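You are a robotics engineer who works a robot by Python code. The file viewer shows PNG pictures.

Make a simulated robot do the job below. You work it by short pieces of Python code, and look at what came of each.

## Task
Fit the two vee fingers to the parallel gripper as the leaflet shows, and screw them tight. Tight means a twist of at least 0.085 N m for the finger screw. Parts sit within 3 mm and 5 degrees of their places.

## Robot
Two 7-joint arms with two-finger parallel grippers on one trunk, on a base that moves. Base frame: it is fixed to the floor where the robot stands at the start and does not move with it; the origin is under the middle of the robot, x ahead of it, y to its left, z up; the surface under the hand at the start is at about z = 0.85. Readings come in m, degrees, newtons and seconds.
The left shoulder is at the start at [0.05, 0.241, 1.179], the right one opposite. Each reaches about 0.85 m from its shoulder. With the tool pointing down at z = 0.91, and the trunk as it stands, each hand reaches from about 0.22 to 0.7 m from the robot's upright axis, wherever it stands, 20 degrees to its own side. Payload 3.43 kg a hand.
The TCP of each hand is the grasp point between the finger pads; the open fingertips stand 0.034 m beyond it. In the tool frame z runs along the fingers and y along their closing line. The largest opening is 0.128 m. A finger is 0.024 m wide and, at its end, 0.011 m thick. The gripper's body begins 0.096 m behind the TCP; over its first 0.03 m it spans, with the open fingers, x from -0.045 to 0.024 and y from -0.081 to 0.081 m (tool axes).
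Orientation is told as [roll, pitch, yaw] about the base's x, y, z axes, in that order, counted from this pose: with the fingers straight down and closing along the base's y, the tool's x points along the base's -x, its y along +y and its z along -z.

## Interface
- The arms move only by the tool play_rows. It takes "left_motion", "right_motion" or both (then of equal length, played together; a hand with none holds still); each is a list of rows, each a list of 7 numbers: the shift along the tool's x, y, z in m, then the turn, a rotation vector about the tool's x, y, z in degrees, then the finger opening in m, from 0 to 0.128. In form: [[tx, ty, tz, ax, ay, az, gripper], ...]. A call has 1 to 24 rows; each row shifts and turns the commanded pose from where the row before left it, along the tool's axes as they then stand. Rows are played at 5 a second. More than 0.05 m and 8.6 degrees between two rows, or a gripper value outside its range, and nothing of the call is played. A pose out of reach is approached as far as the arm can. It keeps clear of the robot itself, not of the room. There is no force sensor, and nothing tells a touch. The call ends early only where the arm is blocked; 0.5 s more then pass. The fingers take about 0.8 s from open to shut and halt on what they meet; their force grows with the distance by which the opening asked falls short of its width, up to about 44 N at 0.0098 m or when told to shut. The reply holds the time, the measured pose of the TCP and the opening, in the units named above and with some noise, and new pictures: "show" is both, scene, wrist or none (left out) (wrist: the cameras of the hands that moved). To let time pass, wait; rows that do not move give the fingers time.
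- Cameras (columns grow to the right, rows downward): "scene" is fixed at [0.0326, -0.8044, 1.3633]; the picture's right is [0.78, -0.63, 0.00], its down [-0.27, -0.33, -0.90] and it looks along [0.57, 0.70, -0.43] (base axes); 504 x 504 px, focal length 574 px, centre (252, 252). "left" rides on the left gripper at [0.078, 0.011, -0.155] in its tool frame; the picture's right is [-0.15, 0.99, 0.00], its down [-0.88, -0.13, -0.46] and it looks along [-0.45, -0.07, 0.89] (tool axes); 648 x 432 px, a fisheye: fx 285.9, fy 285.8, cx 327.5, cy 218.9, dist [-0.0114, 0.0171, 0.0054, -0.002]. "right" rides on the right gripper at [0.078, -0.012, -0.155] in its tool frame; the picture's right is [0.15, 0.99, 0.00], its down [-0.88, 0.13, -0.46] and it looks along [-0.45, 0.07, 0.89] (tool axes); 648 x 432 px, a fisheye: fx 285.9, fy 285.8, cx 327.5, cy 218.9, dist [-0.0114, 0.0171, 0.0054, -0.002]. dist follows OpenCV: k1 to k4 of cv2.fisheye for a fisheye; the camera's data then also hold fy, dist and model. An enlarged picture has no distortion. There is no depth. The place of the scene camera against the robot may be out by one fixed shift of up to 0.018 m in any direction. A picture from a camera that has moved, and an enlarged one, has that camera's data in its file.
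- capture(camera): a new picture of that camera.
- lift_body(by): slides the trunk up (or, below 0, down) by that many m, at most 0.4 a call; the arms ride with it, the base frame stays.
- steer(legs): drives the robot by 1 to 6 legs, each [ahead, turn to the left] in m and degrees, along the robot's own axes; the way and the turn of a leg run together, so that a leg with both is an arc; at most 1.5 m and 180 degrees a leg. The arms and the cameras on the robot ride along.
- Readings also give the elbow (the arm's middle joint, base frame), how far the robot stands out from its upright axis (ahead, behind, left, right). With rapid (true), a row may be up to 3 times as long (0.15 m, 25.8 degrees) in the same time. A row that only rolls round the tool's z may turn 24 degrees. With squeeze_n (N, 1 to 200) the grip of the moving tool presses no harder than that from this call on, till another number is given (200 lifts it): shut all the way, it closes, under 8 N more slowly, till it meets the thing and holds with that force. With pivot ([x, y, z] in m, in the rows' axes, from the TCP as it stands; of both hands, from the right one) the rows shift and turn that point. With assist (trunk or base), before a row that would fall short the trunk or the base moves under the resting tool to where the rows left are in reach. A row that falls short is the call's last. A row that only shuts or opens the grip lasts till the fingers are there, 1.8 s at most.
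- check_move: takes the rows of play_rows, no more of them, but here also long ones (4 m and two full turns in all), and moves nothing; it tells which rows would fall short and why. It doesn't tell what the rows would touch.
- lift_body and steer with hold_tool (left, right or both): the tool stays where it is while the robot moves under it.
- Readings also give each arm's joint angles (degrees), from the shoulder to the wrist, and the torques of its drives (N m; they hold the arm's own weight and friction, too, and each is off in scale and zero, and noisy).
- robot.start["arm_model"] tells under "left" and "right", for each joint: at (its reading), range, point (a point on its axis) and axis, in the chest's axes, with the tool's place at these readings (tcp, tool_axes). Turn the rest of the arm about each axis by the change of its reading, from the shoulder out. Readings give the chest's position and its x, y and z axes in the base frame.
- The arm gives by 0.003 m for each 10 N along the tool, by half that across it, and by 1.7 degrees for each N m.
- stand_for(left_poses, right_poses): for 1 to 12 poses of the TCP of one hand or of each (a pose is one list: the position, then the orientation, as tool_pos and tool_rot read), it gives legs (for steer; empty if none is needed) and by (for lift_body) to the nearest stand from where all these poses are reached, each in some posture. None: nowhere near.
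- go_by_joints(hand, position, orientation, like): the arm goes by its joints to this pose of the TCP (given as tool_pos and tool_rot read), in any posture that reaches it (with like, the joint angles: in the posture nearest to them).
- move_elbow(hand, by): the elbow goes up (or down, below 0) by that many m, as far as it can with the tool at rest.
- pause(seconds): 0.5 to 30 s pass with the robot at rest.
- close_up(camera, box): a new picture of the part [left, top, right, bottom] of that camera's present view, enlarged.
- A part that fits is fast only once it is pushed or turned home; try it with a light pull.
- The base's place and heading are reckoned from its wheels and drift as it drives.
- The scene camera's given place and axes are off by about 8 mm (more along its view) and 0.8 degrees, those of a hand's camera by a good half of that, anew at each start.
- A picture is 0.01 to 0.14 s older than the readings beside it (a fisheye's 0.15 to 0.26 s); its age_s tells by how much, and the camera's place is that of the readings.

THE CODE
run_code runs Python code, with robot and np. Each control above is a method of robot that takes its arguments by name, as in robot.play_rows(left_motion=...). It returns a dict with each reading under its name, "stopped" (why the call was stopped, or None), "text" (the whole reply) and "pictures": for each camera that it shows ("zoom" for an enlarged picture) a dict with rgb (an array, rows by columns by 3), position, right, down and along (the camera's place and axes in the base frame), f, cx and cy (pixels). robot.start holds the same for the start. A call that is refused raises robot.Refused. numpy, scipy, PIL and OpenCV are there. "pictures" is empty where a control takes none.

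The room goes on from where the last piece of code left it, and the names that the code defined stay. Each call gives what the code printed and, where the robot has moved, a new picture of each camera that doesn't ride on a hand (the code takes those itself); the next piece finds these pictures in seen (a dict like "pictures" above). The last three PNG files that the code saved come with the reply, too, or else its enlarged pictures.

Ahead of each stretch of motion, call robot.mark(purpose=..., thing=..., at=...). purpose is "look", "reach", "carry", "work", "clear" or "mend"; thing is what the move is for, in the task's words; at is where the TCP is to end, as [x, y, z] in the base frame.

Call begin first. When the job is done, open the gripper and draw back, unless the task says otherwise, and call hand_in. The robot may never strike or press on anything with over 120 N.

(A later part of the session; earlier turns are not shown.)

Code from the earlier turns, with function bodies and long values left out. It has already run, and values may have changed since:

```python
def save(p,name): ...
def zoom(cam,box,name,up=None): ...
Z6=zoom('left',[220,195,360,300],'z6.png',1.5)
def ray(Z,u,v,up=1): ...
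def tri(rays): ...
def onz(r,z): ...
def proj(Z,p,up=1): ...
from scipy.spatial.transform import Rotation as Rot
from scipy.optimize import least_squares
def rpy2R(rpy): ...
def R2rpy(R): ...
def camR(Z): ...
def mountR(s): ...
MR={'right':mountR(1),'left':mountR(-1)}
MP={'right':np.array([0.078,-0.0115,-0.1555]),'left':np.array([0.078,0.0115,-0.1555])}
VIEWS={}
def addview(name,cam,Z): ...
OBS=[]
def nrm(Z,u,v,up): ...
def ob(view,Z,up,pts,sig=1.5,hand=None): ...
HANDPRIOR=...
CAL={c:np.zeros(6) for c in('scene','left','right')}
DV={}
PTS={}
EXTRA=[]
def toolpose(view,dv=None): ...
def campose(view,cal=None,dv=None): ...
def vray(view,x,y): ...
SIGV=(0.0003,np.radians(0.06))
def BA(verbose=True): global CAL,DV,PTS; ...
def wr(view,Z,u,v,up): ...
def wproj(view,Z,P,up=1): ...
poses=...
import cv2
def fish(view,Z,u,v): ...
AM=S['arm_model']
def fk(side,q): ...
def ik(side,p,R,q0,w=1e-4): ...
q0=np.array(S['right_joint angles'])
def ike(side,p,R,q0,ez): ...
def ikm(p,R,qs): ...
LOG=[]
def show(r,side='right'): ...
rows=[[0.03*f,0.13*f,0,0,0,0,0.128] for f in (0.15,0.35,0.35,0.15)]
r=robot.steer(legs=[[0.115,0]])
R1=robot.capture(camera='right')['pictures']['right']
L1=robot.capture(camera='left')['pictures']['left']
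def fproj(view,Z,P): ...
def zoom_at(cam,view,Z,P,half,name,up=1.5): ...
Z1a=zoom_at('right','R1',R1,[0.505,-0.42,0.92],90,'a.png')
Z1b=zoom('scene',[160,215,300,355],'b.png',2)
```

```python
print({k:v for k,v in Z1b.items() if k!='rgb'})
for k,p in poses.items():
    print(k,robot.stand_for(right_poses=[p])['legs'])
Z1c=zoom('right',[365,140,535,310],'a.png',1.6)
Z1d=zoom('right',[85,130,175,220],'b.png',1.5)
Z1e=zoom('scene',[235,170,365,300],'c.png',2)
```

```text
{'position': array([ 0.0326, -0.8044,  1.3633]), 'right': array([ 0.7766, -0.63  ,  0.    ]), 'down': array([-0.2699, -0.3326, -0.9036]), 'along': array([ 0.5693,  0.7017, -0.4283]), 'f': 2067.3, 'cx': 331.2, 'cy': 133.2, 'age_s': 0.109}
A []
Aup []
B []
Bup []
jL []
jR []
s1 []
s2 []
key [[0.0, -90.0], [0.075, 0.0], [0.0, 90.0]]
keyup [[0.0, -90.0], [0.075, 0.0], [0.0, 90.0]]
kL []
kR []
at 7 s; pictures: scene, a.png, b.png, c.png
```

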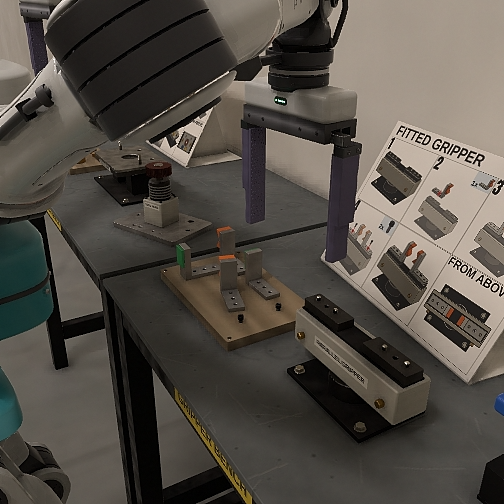

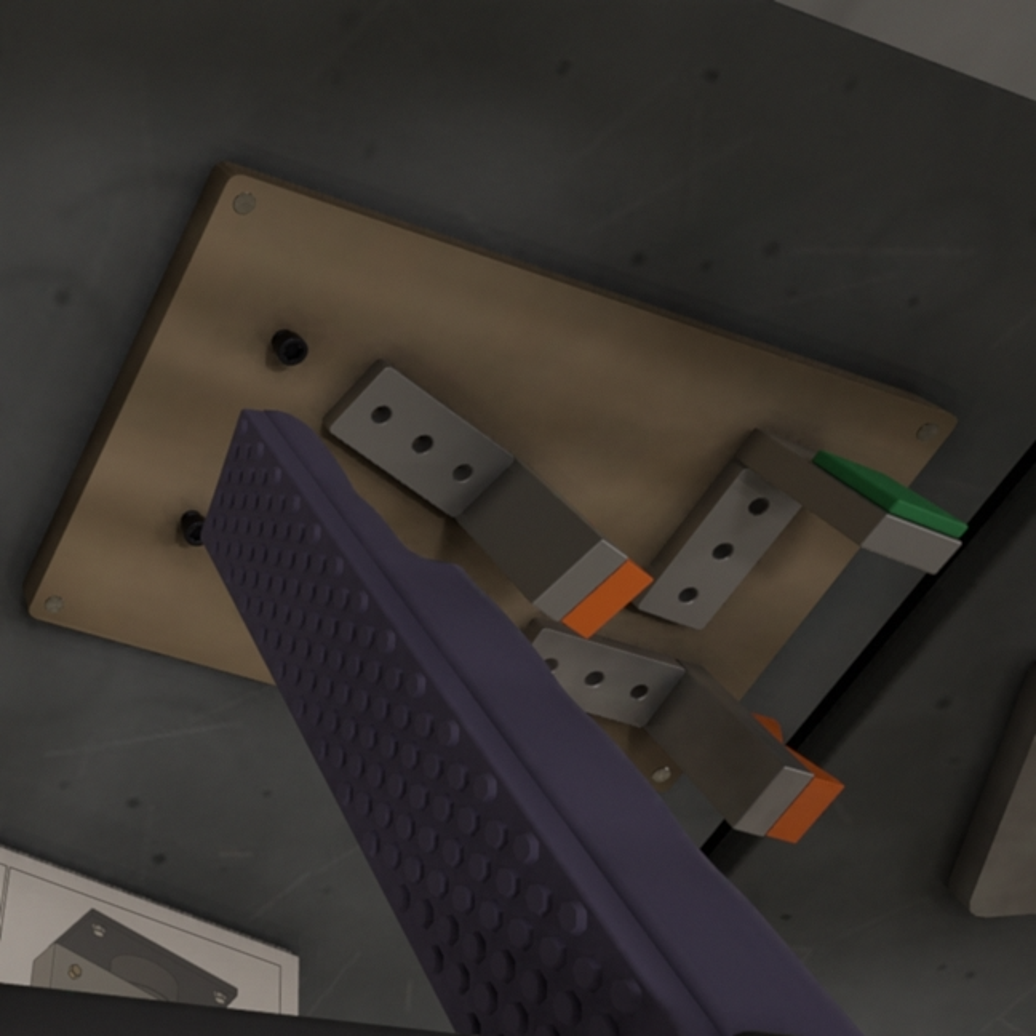

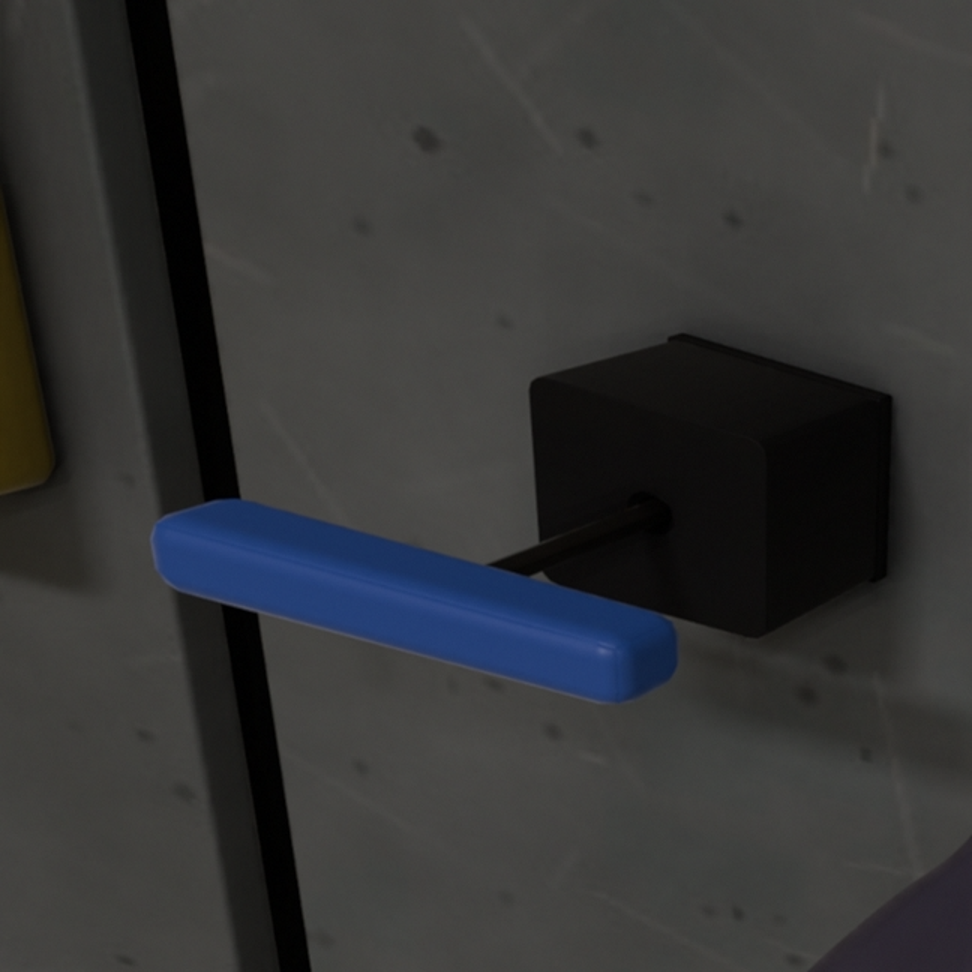

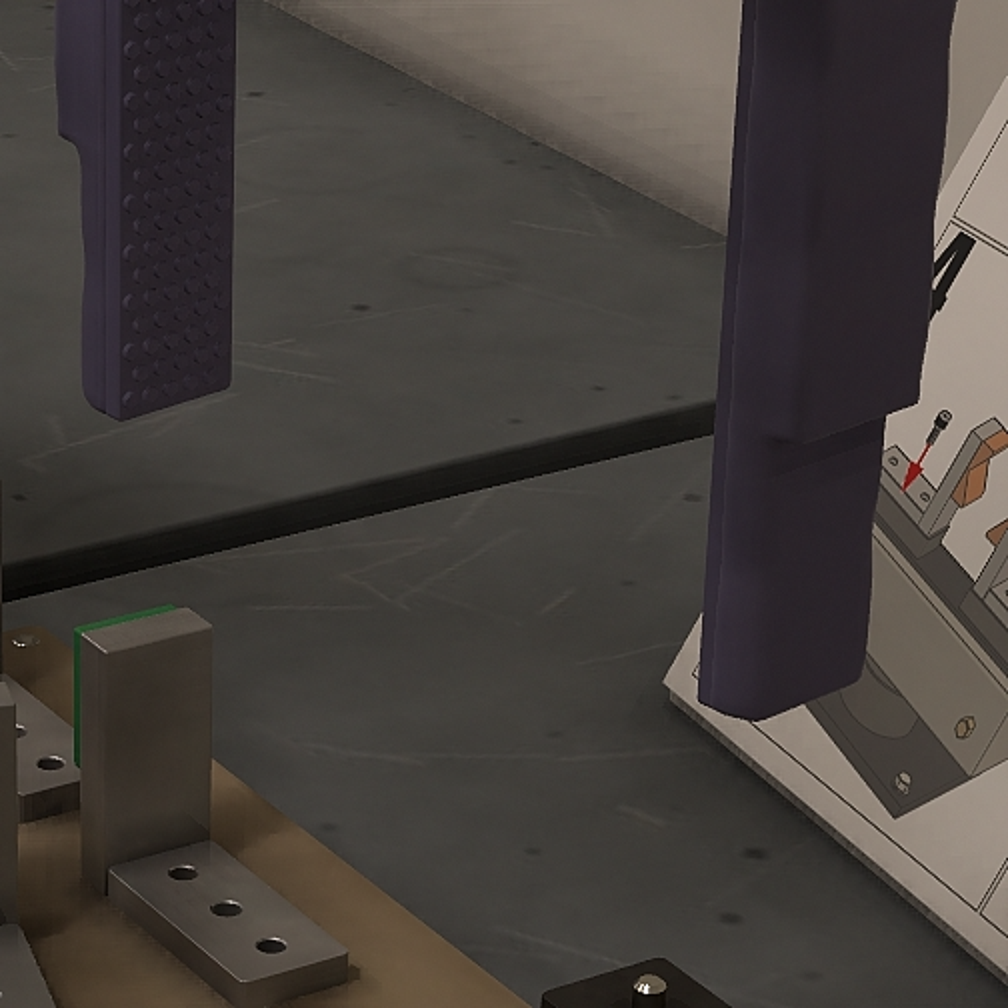

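```python
ob('R1',Z1a,1.5,{'pinR_out':(156,486),'pinL_in':(687,636),'pinL_out':(826,676),'holeL':(757,647),'boltR':(368,267),'boltL':(795,398)})
ob('R1',Z1c,1.6,{'boardnail':(244,203),'boardnail2':(927,431),'boardnail3':(54,604),'screwA':(292,351),'A_h1':(381,414),'A_h2':(422,443),'A_h3':(462,472),'C_h1':(688,595),'C_h2':(723,551),'C_h3':(758,506),'B_h2':(595,678),'B_h3':(640,691),
   'A_nl':(603,539),'A_nr':(534,602),'A_ol':(653,579),'A_or':(586,638),'B_nl':(785,767),'B_nr':(733,827),'B_ol':(844,786),'B_or':(796,843)})
ob('S',Z1b,2,{'C_h2':(318,388),'C_h3':(249,404),'B_h1':(587,384),'A_nl':(438,341),'A_nr':(554,328),'A_ol':(423,298),'A_or':(531,287),'B_nl':(441,134),'B_nr':(540,113),'B_ol':(409,101),'B_or':(497,83),'greenhole2':(751,519),'screwA':(581,724),'screwB':(853,643)})
ob('L0',Z6,1.5,{'B_h2':(673,599),'B_h3':(731,600),'A_nl':(400,516),'A_nr':(383,593)})
ob('R1',Z1d,1.5,{'keyhole':(650,513)})
ob('S',Z1e,2,{'f++':(121,421),'f+-':(231,388),'f-+':(700,702)},sig=3,hand='R1')
LOOSE={'R0':1,'L0':1}
import inspect
def BA(verbose=True,only=None):
    global CAL,DV,PTS
    cnt={}
    for o in OBS: cnt.setdefault(o[1],set()).add((o[0],o[5]))
    names=[k for k in cnt if len(cnt[k])>=2 or k in HANDPRIOR]
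    O=[o for o in OBS if o[1] in names]
    for k in names:
        if k not in PTS:
            if k in HANDPRIOR: PTS[k]=np.array(HANDPRIOR[k][0],float)
            else:
                rr=[]
                for o in O:
                    if o[1]==k:
                        p,d=vray(o[0],o[2],o[3])
                        if o[5]: R,t=toolpose(o[5]); p,d=R.T@(p-t),R.T@d
                        rr.append((p,d))
                PTS[k]=tri(rr)[0]
    cams=list(CAL); vs=[v for v in VIEWS if VIEWS[v]['cam']!='scene' and any(o[0]==v or o[5]==v for o in O)]
    x0=np.concatenate([CAL[c] for c in cams]+[DV.get(v,np.zeros(6)) for v in vs]+[PTS[k] for k in names])
    allv=['S']+vs; vi={v:i for i,v in enumerate(allv)}; ki={k:i for i,k in enumerate(names)}
    oV=np.array([vi[o[0]] for o in O]); oK=np.array([ki[o[1]] for o in O]); oH=np.array([vi[o[5]] if o[5] else 0 for o in O])
    oXY=np.array([[o[2],o[3]] for o in O]); oS=np.array([o[4] for o in O])
    VR=np.array([VIEWS[v]['R'] for v in allv]); VP=np.array([VIEWS[v]['p'] for v in allv])
    ci=np.array([cams.index(VIEWS[v]['cam']) for v in allv])
    sv=np.array([np.r_[0.002,0.002,0.0007,0.001,0.001,0.005] if v in LOOSE else np.r_[[SIGV[0]]*3,[SIGV[1]]*3] for v in vs])
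    def unpack(x):
        cal={c:x[6*i:6*i+6] for i,c in enumerate(cams)}; n=18
        dv={v:x[n+6*i:n+6*i+6] for i,v in enumerate(vs)}; n+=6*len(vs)
        return cal,dv,{k:x[n+3*i:n+3*i+3] for i,k in enumerate(names)}
    hp=[k for k in HANDPRIOR if k in ki]
    def res(x):
        C=x[:18].reshape(3,6); D=x[18:18+6*len(vs)].reshape(-1,6); P=x[18+6*len(vs):].reshape(-1,3)
        TR=np.concatenate([[np.eye(3)],Rot.from_rotvec(D[:,3:]).as_matrix()@VR[1:]]); TP=np.concatenate([[np.zeros(3)],VP[1:]+D[:,:3]])
        dR=Rot.from_rotvec(C[:,3:]).as_matrix()
        mR=np.array([VR[0] if c=='scene' else MR[c] for c in cams])@dR; mP=np.array([VP[0] if c=='scene' else MP[c] for c in cams])+C[:,:3]
        CR=TR@mR[ci]; CP=TP+np.einsum('nij,nj->ni',TR,mP[ci])
        W=TP[oH]+np.einsum('nij,nj->ni',TR[oH],P[oK])
        q=np.einsum('nji,nj->ni',CR[oV],W-CP[oV])
        r=[((q[:,:2]/q[:,2:]-oXY)/oS[:,None]).ravel(),C[0]/np.r_[[0.014]*3,[0.012]*3],(C[1:]/np.r_[[0.005]*3,[0.007]*3]).ravel(),(D/sv).ravel()]
        for k in hp: r.append((P[ki[k]]-HANDPRIOR[k][0])/HANDPRIOR[k][1])
        if EXTRA:
            pts={k:P[i] for k,i in ki.items()}
            for f in EXTRA: r.append(np.atleast_1d(f(pts)))
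        return np.concatenate(r)
    sol=least_squares(res,x0,x_scale=1e-3,loss='soft_l1',f_scale=2)
    CAL,dv,P=unpack(sol.x); PTS.update(P); DV.update(dv)
    cov=np.linalg.inv(sol.jac.T@sol.jac); sd=unpack(np.sqrt(np.diag(cov)))
    if verbose:
        print('cost',round(sol.cost,1),len(sol.fun)-len(x0))
        for c in CAL:
            if c!='left': print(c,np.round(CAL[c][:3]*1000,2),np.round(np.degrees(CAL[c][3:]),3),'sd',np.round(sd[0][c][:3]*1000,2),np.round(np.degrees(sd[0][c][3:]),2))
        for v in vs[-6:]: print(v,np.round(DV[v][:3]*1000,2),np.round(np.degrees(DV[v][3:]),3))
        for k in names:
            if only is None or any(k.startswith(s) for s in only): print(k,np.round(PTS[k]*1000,2),np.round(sd[2][k]*1000,1))
        r=sol.fun[:2*len(O)].reshape(-1,2)
        for o,e in zip(O,r):
            if np.hypot(*e)>2.5: print('  big',o[0],o[1],np.round(e,1))
# level constraints: jaws and board are horizontal
EXTRA[:]=[lambda P:np.array([P['pinR_out'][2]-P['pinL_out'][2],P['boardnail'][2]-P['boardnail2'][2],P['boardnail'][2]-P['boardnail3'][2]])/0.0003]
BA()
def rel(R0_,p0,R1_,p1,g): return list(R0_.T@(np.array(p1)-p0))+list(np.degrees(Rot.from_matrix(R0_.T@R1_).as_rotvec()))+[g]
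Rc,pc=rpy2R(r['right_tool_rot']),np.array(r['right_tool_pos'])
print(robot.check_move(right_motion=[rel(Rc,pc,rpy2R([0,0,81]),[0.505,-0.652,0.98],0.05)])['text'])
print(robot.check_move(right_motion=[rel(Rc,pc,rpy2R([0,0,81]),[0.505,-0.652,1.05],0.05)])['text'])
```

```text
cost 21.4 122
scene [-14.53  -8.26  -6.54] [-0.418  0.074 -0.109] sd [3.28 2.82 2.64] [0.17 0.22 0.18]
right [4.43 0.16 4.08] [ 0.272  0.078 -0.255] sd [0.86 0.74 1.03] [0.21 0.17 0.2 ]
R0 [ 0.78  1.21 -0.05] [-0.02  -0.002  0.025]
L0 [ 0.72 -0.62 -0.  ] [-0.006 -0.003 -0.043]
R1 [-0.03 -0.01  0.01] [0.022 0.005 0.007]
pinR_out [ 497.93 -506.14  954.76] [1.  1.  1.2]
pinR_in [ 503.85 -469.1   954.89] [1.  0.9 1.2]
holeR [ 500.84 -487.66  949.96] [1.  0.9 1.2]
pinL_in [ 519.28 -373.2   954.6 ] [1.  0.7 1.2]
pinL_out [ 525.24 -336.06  954.75] [1.  0.8 1.2]
holeL [ 522.08 -354.52  949.49] [1.  0.7 1.3]
boltR [ 459.71 -478.93  864.57] [1.1 1.  1.6]
boltL [ 480.23 -349.75  864.45] [1.1 0.8 1.6]
screwA [ 484.78 -211.61  879.51] [1.3 1.3 1.6]
screwB [ 553.35 -222.48  878.99] [1.4 1.3 1.6]
greenhole [ 572.47 -179.47  876.29] [1.6 1.5 1.7]
A_h1 [ 502.48 -175.1   876.6 ] [1.4 1.4 1.6]
A_h2 [ 510.48 -158.31  876.63] [1.4 1.5 1.6]
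A_h3 [ 518.76 -141.2   876.3 ] [1.5 1.6 1.7]
B_h1 [588.04 -81.93 876.18] [1.9 2.  1.8]
boardnail [ 443.79 -236.63  868.73] [1.1 1.1 1.7]
boardnail2 [483.7   10.93 868.78] [1.9 2.4 1.7]
keyhole [ 504.66 -650.71  901.38] [1.6 2.3 2.2]
f-+ [ 11.67 -64.3   34.08] [0.5 0.5 0.5]
f-- [-11.82 -64.15  33.94] [0.5 0.5 0.5]
f++ [11.64 64.32 33.76] [0.5 0.5 0.5]
f+- [-11.5   64.23  34.13] [0.5 0.5 0.5]
C_h1 [552.44 -45.71 876.08] [1.9 2.2 1.8]
boardnail3 [ 594.4  -261.02  868.71] [1.7 1.2 1.7]
greenhole2 [ 575.49 -160.97  876.23] [1.7 1.6 1.7]
C_h2 [533.76 -41.88 876.56] [2.  2.6 2.1]
C_h3 [515.55 -38.07 876.43] [2.  2.6 2.1]
B_h2 [590.56 -63.32 876.41] [2.  2.1 1.9]
B_h3 [593.52 -44.85 876.47] [2.1 2.2 2. ]
A_nl [ 511.52 -124.96  929.71] [1.4 1.6 1.4]
A_nr [ 536.31 -136.09  929.56] [1.5 1.6 1.4]
A_ol [ 522.56 -103.89  929.08] [1.7 2.  1.7]
A_or [ 545.67 -115.14  929.15] [1.7 2.  1.7]
B_nl [582.81 -29.96 928.63] [2.4 3.  2.1]
B_nr [609.05 -36.29 929.51] [2.5 2.9 2.1]
B_ol [587.52  -8.4  929.31] [2.5 3.1 2.1]
B_or [613.73 -11.1  928.24] [2.7 3.3 2.2]
every row is in reach
every row is in reach
at 7 s; pictures: scene
```

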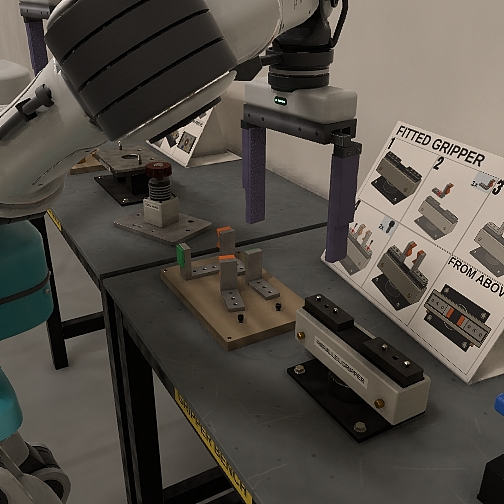

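```python
chest=np.array([0.1077,0.0019,1.1776])
tgt=np.array([0.5272,-0.1236,1.025]); 
qA,e=ikm(tgt-chest,rpy2R([0,0,64.3]),np.array([110,30,-100,106,110,-85,5])); print(qA,e)
for s in np.linspace(0,1,9):
    R,p,pts,_=fk('right',q0+(qA-q0)*s); print(np.round(p+chest,3),np.round(R2rpy(R)),np.round(pts[3]+chest,2))
robot.mark(purpose='reach',thing='first vee finger',at=[0.5272,-0.1236,0.934])
r=robot.go_by_joints(hand='right',position=list(tgt),orientation=[0,0,64.3],like=[float(x) for x in qA]); show(r)
R2=robot.capture(camera='right')['pictures']['right']; save(R2,'right.png'); addview('R2','right',R2)
```

```text
[ 119.2076   32.8257 -110.0798  106.7902  112.5245  -80.357     3.4084] 8.342833845685797e-08
[ 0.441 -0.368  1.112] [-0.  0. -0.] [ 0.18 -0.52  1.32]
[ 0.442 -0.381  1.088] [11. -2. -3.] [ 0.16 -0.54  1.26]
[ 0.455 -0.363  1.06 ] [22. -4. -0.] [ 0.16 -0.55  1.21]
[ 0.475 -0.318  1.04 ] [30. -7.  6.] [ 0.2  -0.55  1.16]
[ 0.494 -0.256  1.032] [ 34. -10.  16.] [ 0.25 -0.53  1.14]
[ 0.504 -0.192  1.031] [ 32. -13.  29.] [ 0.31 -0.51  1.14]
[ 0.506 -0.14   1.029] [ 25. -13.  43.] [ 0.36 -0.48  1.18]
[ 0.51  -0.115  1.025] [13. -9. 56.] [ 0.39 -0.44  1.23]
[ 0.527 -0.124  1.025] [ 0. -0. 64.] [ 0.4  -0.39  1.3 ]
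t 11.6 stop None pos [0.5273, -0.1244, 1.0247] rot [-0.2, -0.2, 64.1] w 0.1281
   q [120.1, 32.7, -111.2, 107.1, 113.0, -79.3, 3.6] tq [12.49, -0.5, 8.7, -2.37, -0.07, -0.01, -0.01] chest [0.1077, 0.0019, 1.1772] base [0.108, 0.002, 0.2]
at 12 s; pictures: scene, right.png
```

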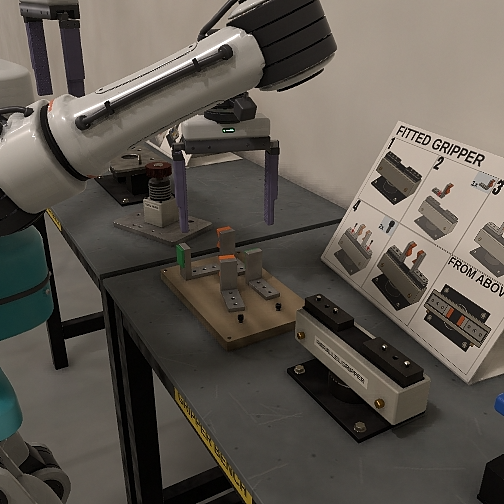

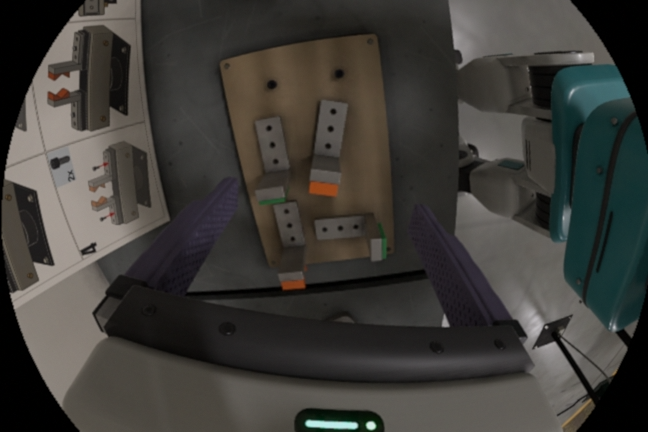

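```python
Z2a=zoom('right',[240,90,370,220],'a.png',1.6)
Z2b=zoom('right',[215,20,385,120],'b.png',1.6)
Z2c=zoom('right',[260,180,400,300],'c.png',1.6)
```

```text
at 12 s; pictures: a.png, b.png, c.png
```

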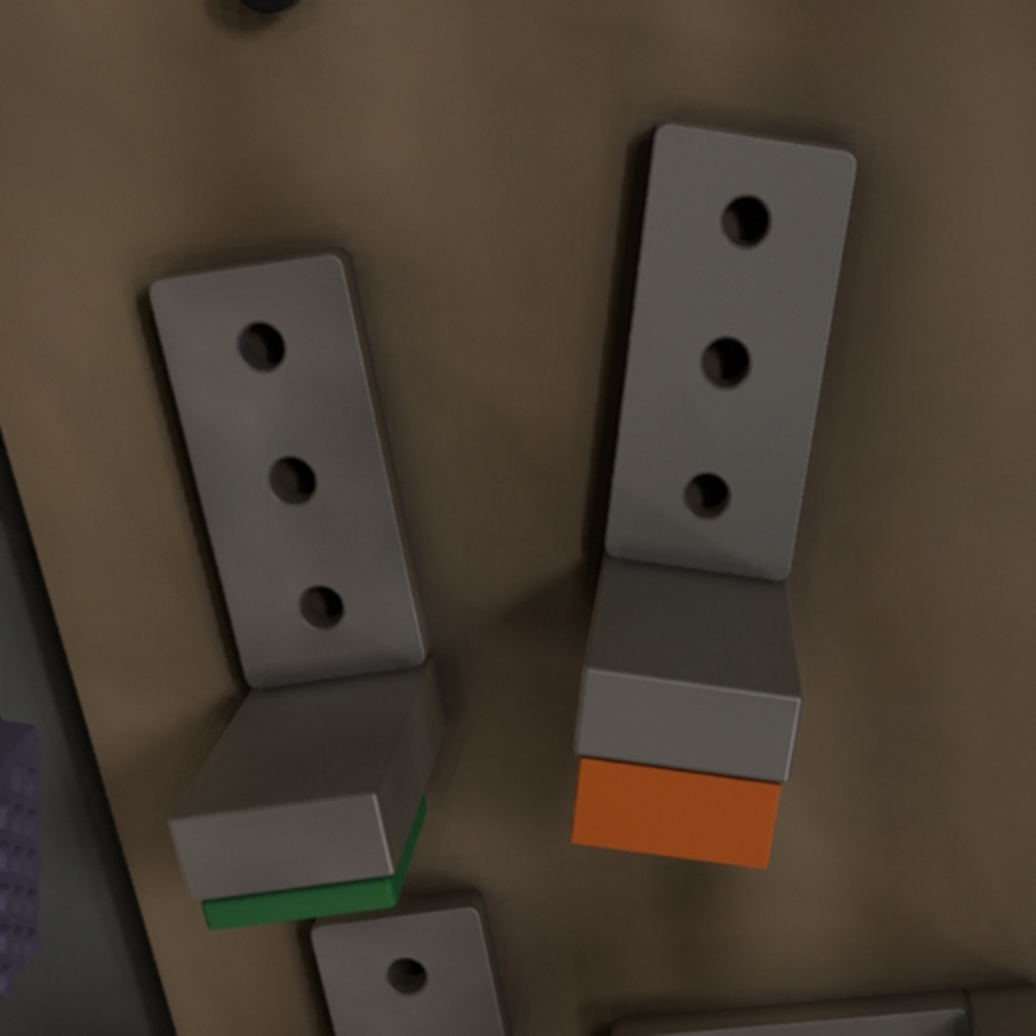

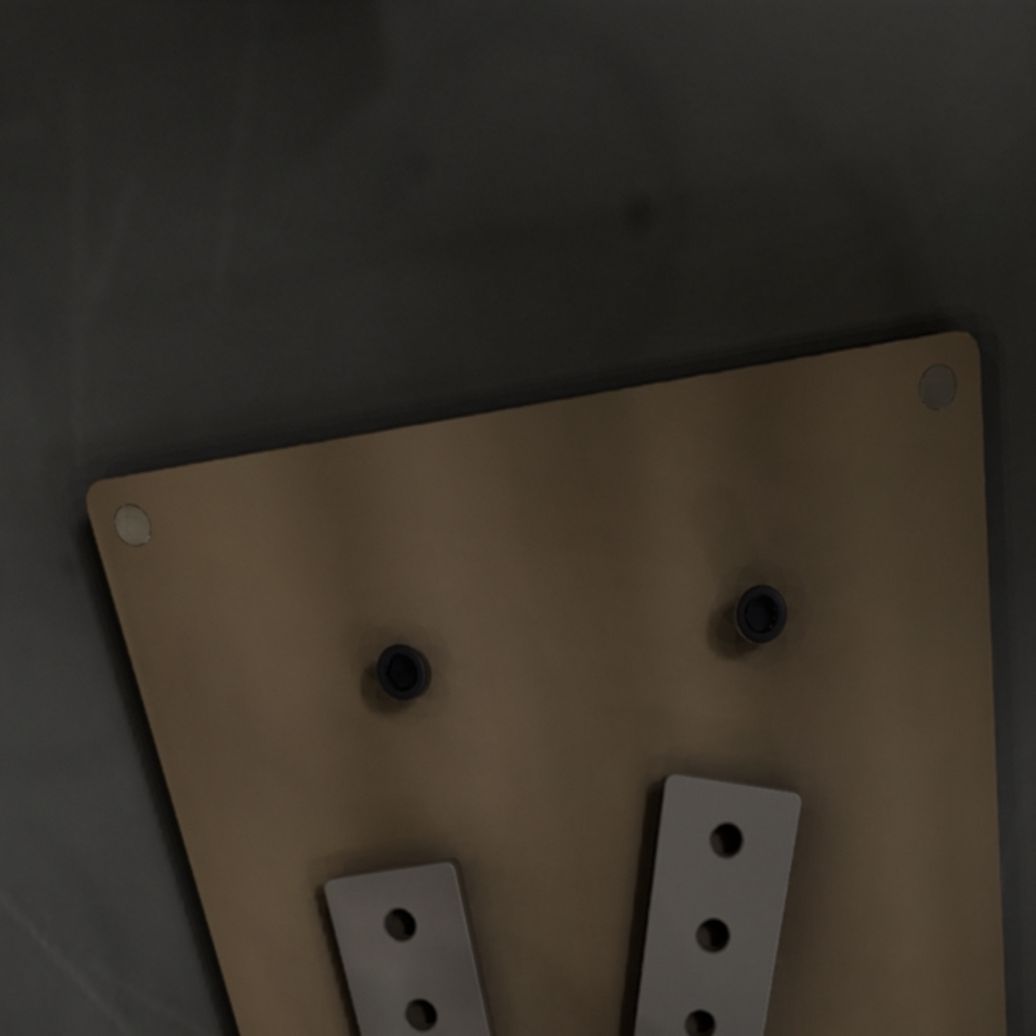

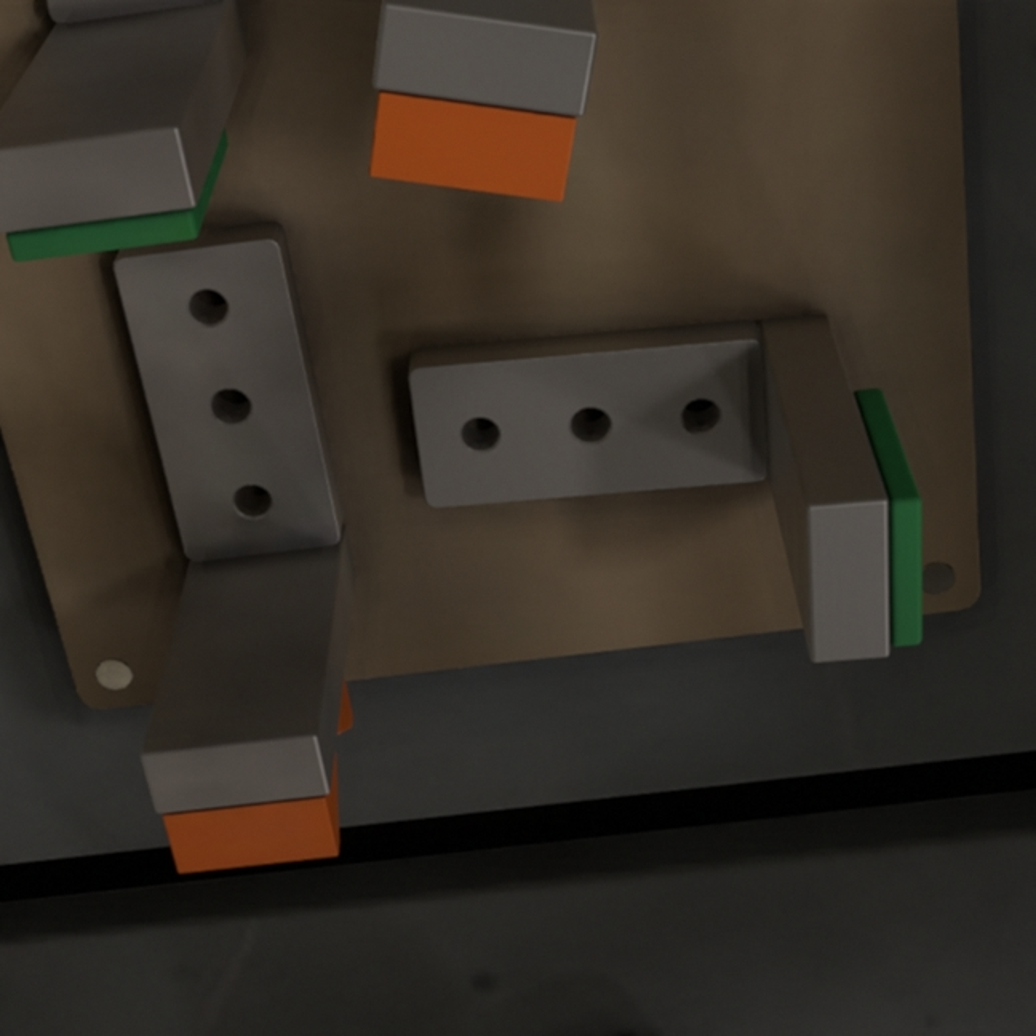

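```python
Z2d=zoom('scene',[170,150,290,270],'a.png',2)
Z2e=zoom('right',[0,0,170,280],'b.png',1.6)
```

```text
at 12 s; pictures: a.png, b.png
```

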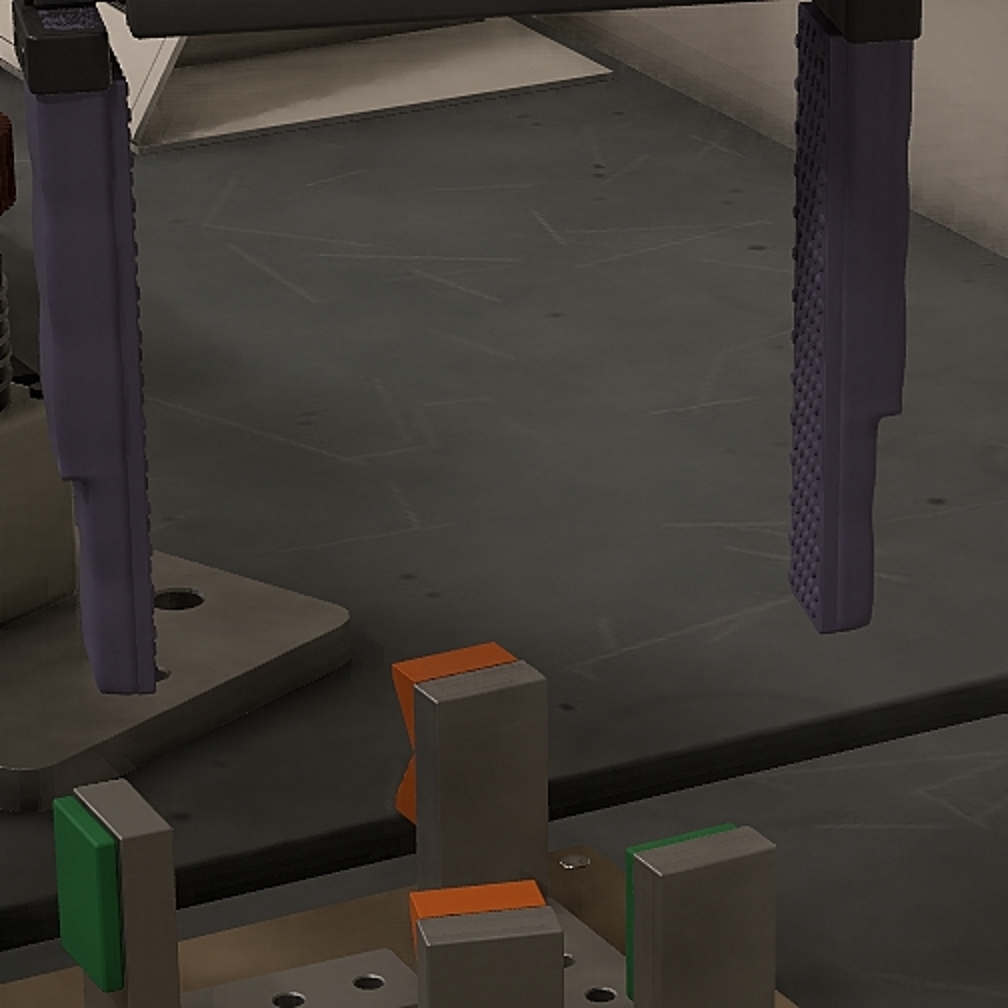

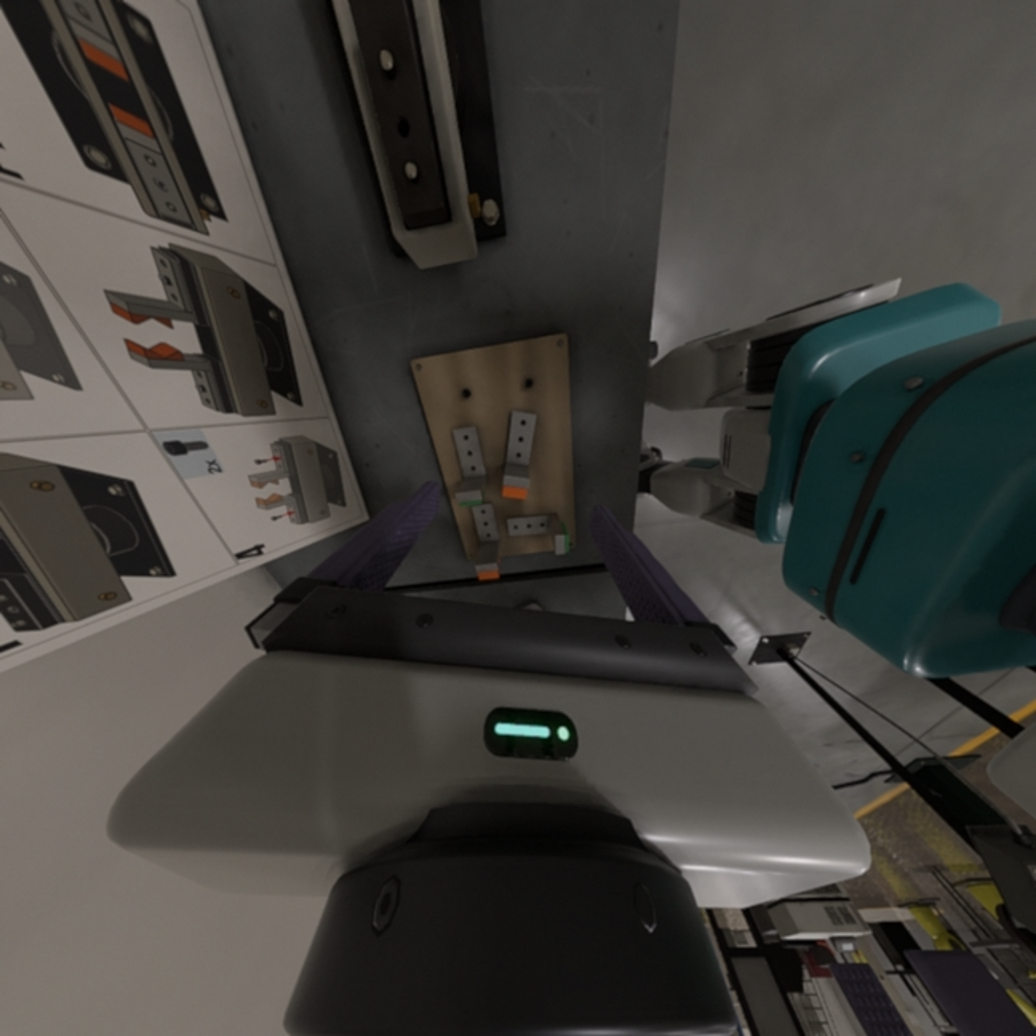

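```python
ob('R2',Z2a,1.6,{'A_h1':(746,221),'A_h2':(726,362),'A_h3':(707,495),'greenhole':(262,347),'greenhole2':(293,480),'B_h1':(407,976),'A_nl':(801,697),'A_nr':(586,669),'A_ol':(768,868),'A_or':(572,842)},sig=2)
ob('R2',Z2b,1.6,{'boardnail':(937,386),'boardnail3':(132,525),'screwA':(762,614),'screwB':(403,672)})
ob('R2',Z2c,1.6,{'B_h2':(231,405),'B_h3':(252,500),'C_h1':(481,433),'C_h2':(591,424),'C_h3':(701,415),'boardnail2':(937,577),'B_nl':(317,736),'B_nr':(142,753),'B_ol':(339,856),'B_or':(178,873)})
ob('S',Z2d,2,{'f++':(156,692),'f-+':(821,633),'f--':(790,584)},sig=3,hand='R2')
BA()
for a,b in[((720,221),(772,221))]:
    print('hole dia',np.linalg.norm(onz(wr('R2',Z2a,*a,1.6),0.876)-onz(wr('R2',Z2a,*b,1.6),0.876)))
print('head dia',np.linalg.norm(onz(wr('R2',Z2b,735,614,1.6),0.879)-onz(wr('R2',Z2b,788,614,1.6),0.879)))
```

```text
cost 30.2 176
scene [-17.49 -10.47  -6.63] [-0.302  0.133 -0.154] sd [1.95 1.73 1.46] [0.09 0.12 0.12]
right [ 5.21 -0.06  3.43] [ 0.129  0.129 -0.149] sd [0.53 0.51 0.64] [0.1  0.09 0.12]
R0 [ 0.22  1.18 -0.31] [-0.023 -0.003  0.076]
L0 [ 0.55 -0.25  0.04] [-0.005 -0.005 -0.069]
R1 [ 0.03  0.01 -0.07] [ 0.003 -0.007  0.012]
R2 [-0.04 -0.03  0.13] [ 0.001  0.028 -0.012]
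pinR_out [ 498.56 -506.62  953.84] [0.8 0.8 0.7]
pinR_in [ 504.6  -469.4   953.98] [0.8 0.7 0.7]
holeR [ 501.55 -488.05  948.99] [0.8 0.8 0.8]
pinL_in [ 520.18 -372.99  953.81] [0.8 0.6 0.8]
pinL_out [ 526.32 -335.58  953.87] [0.7 0.6 0.7]
holeL [ 523.05 -354.18  948.68] [0.8 0.6 0.8]
boltR [ 460.41 -479.11  862.97] [0.8 0.7 0.9]
boltL [ 481.24 -349.16  862.9 ] [0.7 0.6 0.9]
screwA [ 486.27 -209.79  877.78] [0.5 0.5 0.8]
screwB [ 554.98 -220.99  877.68] [0.6 0.5 0.8]
greenhole [ 574.34 -177.62  874.99] [0.7 0.6 0.9]
A_h1 [ 504.1  -173.17  874.99] [0.5 0.5 0.8]
A_h2 [ 512.19 -156.18  875.05] [0.5 0.5 0.8]
A_h3 [ 520.42 -139.06  874.82] [0.6 0.6 0.8]
B_h1 [590.31 -79.28 874.85] [0.7 0.7 0.9]
boardnail [ 444.83 -235.43  867.19] [0.5 0.5 0.8]
boardnail2 [485.36  14.46 867.2 ] [0.7 0.8 0.8]
keyhole [ 505.12 -651.61  900.24] [1.4 1.7 1.8]
f-+ [ 11.8  -64.55  34.23] [0.4 0.5 0.4]
f-- [-11.75 -64.34  33.82] [0.5 0.5 0.5]
f++ [11.57 64.73 33.82] [0.4 0.4 0.5]
f+- [-11.68  64.6   34.09] [0.4 0.4 0.5]
C_h1 [554.44 -42.85 874.71] [0.7 0.8 0.9]
boardnail3 [ 596.46 -259.99  867.2 ] [0.8 0.6 0.8]
greenhole2 [ 577.34 -159.05  874.99] [0.7 0.6 0.9]
C_h2 [535.79 -39.05 875.08] [0.7 0.8 1. ]
C_h3 [517.44 -35.09 874.87] [0.6 0.8 1. ]
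B_h2 [593.3  -60.67 874.76] [0.8 0.8 1.1]
B_h3 [596.45 -41.96 874.79] [0.8 0.9 1.1]
A_nl [ 513.08 -122.87  928.57] [0.5 0.5 0.7]
A_nr [ 537.78 -134.28  928.6 ] [0.6 0.6 0.8]
A_ol [ 523.8  -101.88  928.29] [0.6 0.6 0.8]
A_or [ 547.14 -112.99  928.25] [0.6 0.6 0.8]
B_nl [584.92 -27.79 927.95] [0.8 1.  1. ]
B_nr [611.6  -33.18 928.42] [0.9 1.  1. ]
B_ol [589.59  -5.07 928.37] [0.8 1.1 1.1]
B_or [615.37  -8.91 927.93] [0.9 1.1 1.1]
  big S B_nl [2.7 0.1]
hole dia 0.0071298063329550306
head dia 0.009972379720269108
at 12 s; pictures: none, as the robot has not moved
```

```python
print(VIEWS['R2']['p'],R2rpy(VIEWS['R2']['R']),VIEWS['R1']['p'],R2rpy(VIEWS['R1']['R']))
CMD={'p':tgt.copy(),'yaw':64.3,'R':rpy2R([0,0,64.3]),'g':0.128}
def mkrows(seq,R=None,p=None):
    R=CMD['R'] if R is None else R; p=CMD['p'] if p is None else p; rows=[]
    for (p1,R1_,g) in seq:
        rows.append([float(x) for x in rel(R,p,R1_,p1,g)]); R,p=R1_,np.array(p1)
    return rows
def play(seq,check=False,**kw):
    rows=mkrows(seq)
    if check:
        t=robot.check_move(right_motion=rows)['text']
        if 'every row is in reach' not in t: print(t); raise RuntimeError('reach')
    r=robot.play_rows(right_motion=rows,**kw)
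    CMD['p'],CMD['R'],CMD['g']=np.array(seq[-1][0],float),seq[-1][1],seq[-1][2]
    show(r); 
    print('   err mm',np.round((np.array(r['right_tool_pos'])-CMD['p'])*1000,2),'deg',np.round(np.degrees(Rot.from_matrix(rpy2R(r['right_tool_rot'])@CMD['R'].T).as_rotvec()),2))
    if r['stopped']: print(r['text'])
    return r
def ease(n): 
    s=np.arange(1,n+1)/n; return s*s*(3-2*s)
def line(p1,R1_,n,g=None,s=None,p0=None,R0_=None):
    p0=CMD['p'] if p0 is None else np.array(p0); R0_=CMD['R'] if R0_ is None else R0_; g=CMD['g'] if g is None else g
    rv=Rot.from_matrix(R1_@R0_.T).as_rotvec()
    return [(p0+(np.array(p1)-p0)*t,Rot.from_rotvec(rv*t).as_matrix()@R0_,g) for t in (ease(n) if s is None else s)]
def Y(y): return rpy2R([0,0,y])
pA=np.array([0.5284,-0.1221,0.931])
seq=line(pA,Y(64.4),13,g=0.042)
for k in range(13): seq[k][0][:2]=CMD['p'][:2]+(pA-CMD['p'])[:2]*min(1,(k+1)/5)
print([round(s[0][2],3) for s in seq])
r=play(seq,check=True)
R3=robot.capture(camera='right')['pictures']['right']; save(R3,'right.png'); addview('R3','right',R3); print(VIEWS['R3']['p'],R2rpy(VIEWS['R3']['R']))
Z3a=zoom('right',[250,80,410,260],'a.png',1.6)
Z3b=zoom('scene',[185,215,285,315],'b.png',2)
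```

```text
[ 0.5272 -0.1229  1.0242] [-0.0955 -0.1527 64.1441] [ 0.4423 -0.3669  1.1122] [-0.0187  0.0258  0.1123]
[np.float64(1.023), np.float64(1.019), np.float64(1.012), np.float64(1.004), np.float64(0.994), np.float64(0.983), np.float64(0.973), np.float64(0.962), np.float64(0.952), np.float64(0.944), np.float64(0.937), np.float64(0.933), np.float64(0.931)]
t 14.6 stop None pos [0.5279, -0.1223, 0.9303] rot [0.1, -0.2, 64.6] w 0.0422
   q [110.6, 31.1, -117.0, 108.8, 102.3, -69.6, 6.9] tq [12.97, -0.39, 8.83, -0.94, -0.07, 0.02, 0.06] chest [0.1077, 0.0019, 1.1777] base [0.108, 0.002, 0.2]
   err mm [-0.5 -0.2 -0.7] deg [0.22 0.   0.2 ]
[ 0.5279 -0.1211  0.9299] [-0.0924 -0.2547 64.5938]
at 15 s; pictures: scene, right.png, a.png, b.png
```

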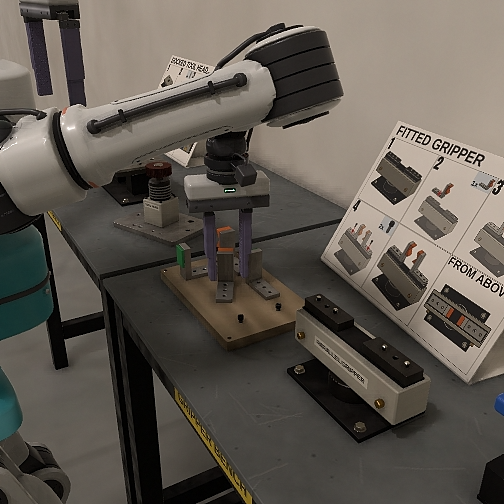

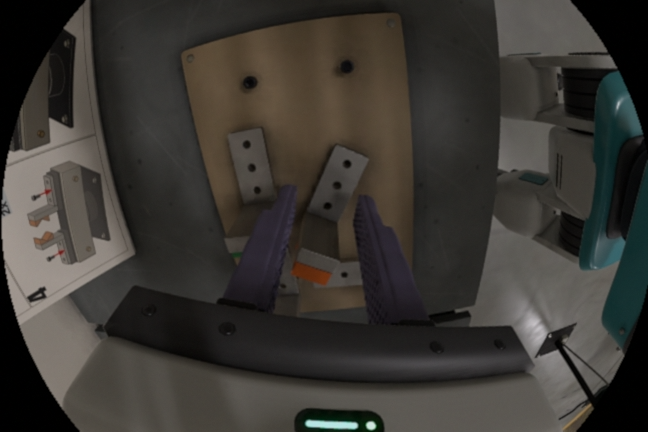

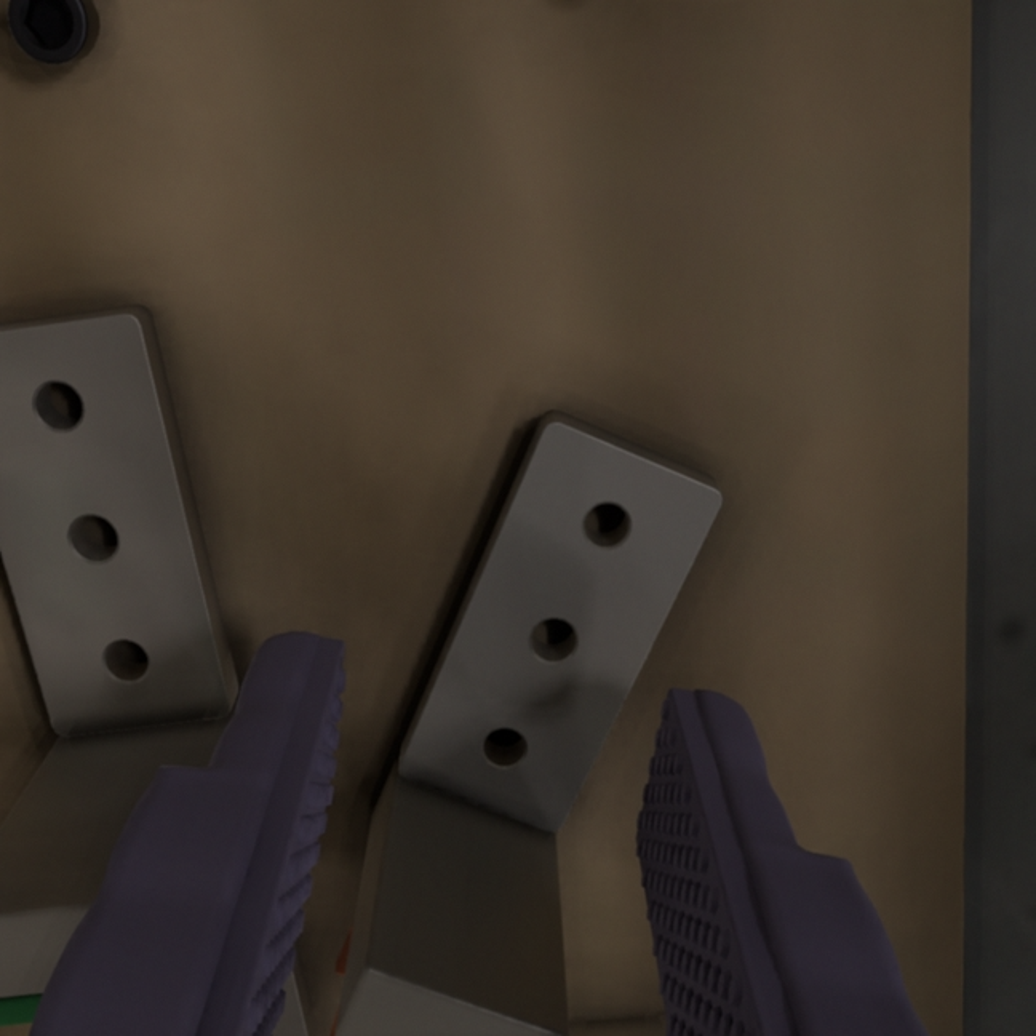

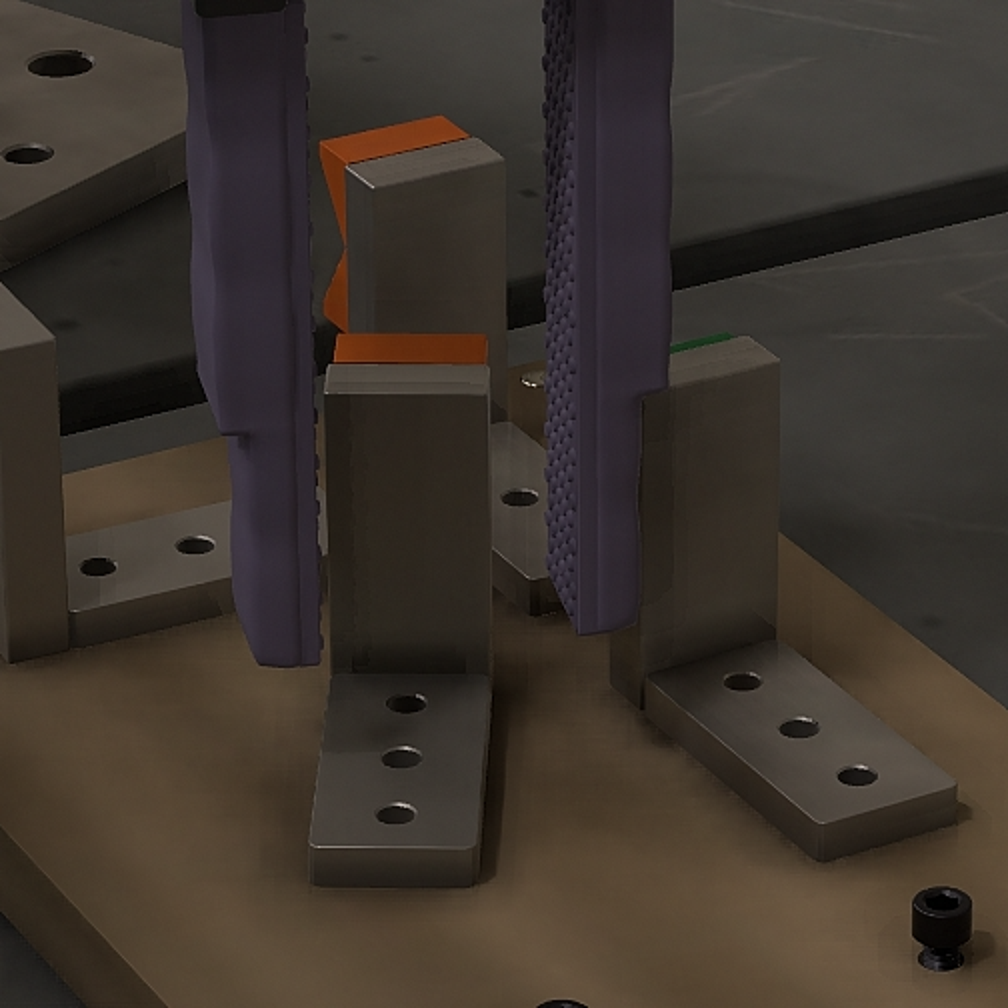

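```python
Z3c=zoom('right',[170,0,410,130],'c.png',1.6)
Z3d=zoom('right',[270,210,380,320],'d.png',1.4)
ob('R3',Z3a,1.6,{'A2_h1':(607,524),'A2_h2':(554,639),'A2_h3':(505,747),'greenhole':(58,405),'greenhole2':(93,538),'D_h3':(126,661)},sig=2)
ob('S',Z3b,2,{'A2_h1':(396,813),'A2_h2':(401,756),'A2_h3':(406,703),'D_h3':(742,681)})
ob('R2',Z2a,1.6,{'D_h3':(322,607)},sig=2)
BA(only=['A','D','green'])
d=PTS['A2_h3']-PTS['A2_h1']; print(np.degrees(np.arctan2(d[1],d[0])))
for x in LOG[-2:]: print(x['text'])
```

```text
cost 32.5 186
scene [-17.27 -11.04  -6.2 ] [-0.333  0.096 -0.135] sd [1.92 1.68 1.44] [0.08 0.11 0.12]
right [ 5.03 -0.23  3.19] [ 0.185  0.15  -0.163] sd [0.51 0.5  0.63] [0.09 0.09 0.13]
R0 [ 0.12  1.04 -0.28] [-0.029 -0.004  0.077]
L0 [ 0.55 -0.24  0.05] [-0.005 -0.004 -0.064]
R1 [ 0.01 -0.04 -0.12] [-0.009 -0.005  0.01 ]
R2 [-0.28 -0.01 -0.01] [ 0.011  0.061 -0.016]
R3 [0.26 0.04 0.19] [-0.002 -0.013  0.007]
greenhole [ 574.04 -177.7   874.75] [0.6 0.5 0.8]
A_h1 [ 503.86 -173.27  874.8 ] [0.5 0.5 0.8]
A_h2 [ 511.95 -156.26  874.85] [0.5 0.5 0.8]
A_h3 [ 520.18 -139.13  874.61] [0.5 0.5 0.8]
greenhole2 [ 577.07 -159.1   874.74] [0.6 0.5 0.8]
A_nl [ 512.89 -122.9   928.39] [0.5 0.5 0.7]
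A_nr [ 537.61 -134.31  928.39] [0.5 0.5 0.7]
A_ol [ 523.61 -101.88  928.07] [0.5 0.6 0.8]
A_or [ 546.98 -112.98  928.01] [0.6 0.6 0.8]
A2_h1 [ 506.1  -139.78  874.73] [0.5 0.5 0.8]
A2_h2 [ 517.99 -125.31  874.97] [0.5 0.6 0.8]
A2_h3 [ 530.01 -110.53  874.64] [0.6 0.7 0.9]
D_h3 [ 580.16 -140.32  874.46] [0.6 0.6 0.9]
  big S B_nl [2.6 0.1]
50.73751426284054
time_s: 11.6
left_tool_pos: [0.382, 0.1438, 1.2034]
left_tool_rot: [-0.1, 0.0, 0.2]
left_gripper_width: 0.128
left_joint angles: [128.5, 39.8, -77.5, 116.0, -45.2, 106.9, -93.2]
left_joint torques: [8.58, -1.61, 4.32, -2.32, 0.08, 0.09, -0.08]
left_elbow: [0.3507, 0.4251, 1.3388]
right_tool_pos: [0.5273, -0.1244, 1.0247]
right_tool_rot: [-0.2, -0.2, 64.1]
right_gripper_width: 0.1281
right_joint angles: [120.1, 32.7, -111.2, 107.1, 113.0, -79.3, 3.6]
right_joint torques: [12.49, -0.5, 8.7, -2.37, -0.07, -0.01, -0.01]
right_elbow: [0.3971, -0.3924, 1.3082]
trunk travel left (down, up): [-0.35, 0.051]
robot x, y, heading: [0.108, 0.002, 0.2]
stands out: [0.497, 0.28, 0.488, 0.459]
chest position: [0.1077, 0.0019, 1.1772]
chest axes: [[1.0, 0.0016, 0.0], [-0.0016, 1.0, 0.0], [0.0, 0.0, 1.0]]
time_s: 14.6
left_tool_pos: [0.3819, 0.1438, 1.2033]
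left_tool_rot: [-0.1, 0.0, 0.2]
left_gripper_width: 0.128
left_joint angles: [128.4, 39.8, -77.5, 116.1, -45.2, 106.8, -93.2]
left_joint torques: [8.37, -1.29, 4.23, -2.6, 0.1, 0.1, -0.06]
left_elbow: [0.3507, 0.4251, 1.3388]
right_tool_pos: [0.5279, -0.1223, 0.9303]
right_tool_rot: [0.1, -0.2, 64.6]
right_gripper_width: 0.0422
right_joint angles: [110.6, 31.1, -117.0, 108.8, 102.3, -69.6, 6.9]
right_joint torques: [12.97, -0.39, 8.83, -0.94, -0.07, 0.02, 0.06]
right_elbow: [0.4183, -0.3862, 1.2672]
right joints allow a turn about the tool's z of: [180.0, -180.0]
trunk travel left (down, up): [-0.35, 0.051]
robot x, y, heading: [0.108, 0.002, 0.2]
stands out: [0.489, 0.28, 0.488, 0.454]
chest position: [0.1077, 0.0019, 1.1777]
chest axes: [[1.0, 0.0016, 0.0], [-0.0016, 1.0, 0.0], [0.0, 0.0, 1.0]]
at 15 s; pictures: c.png, d.png
```

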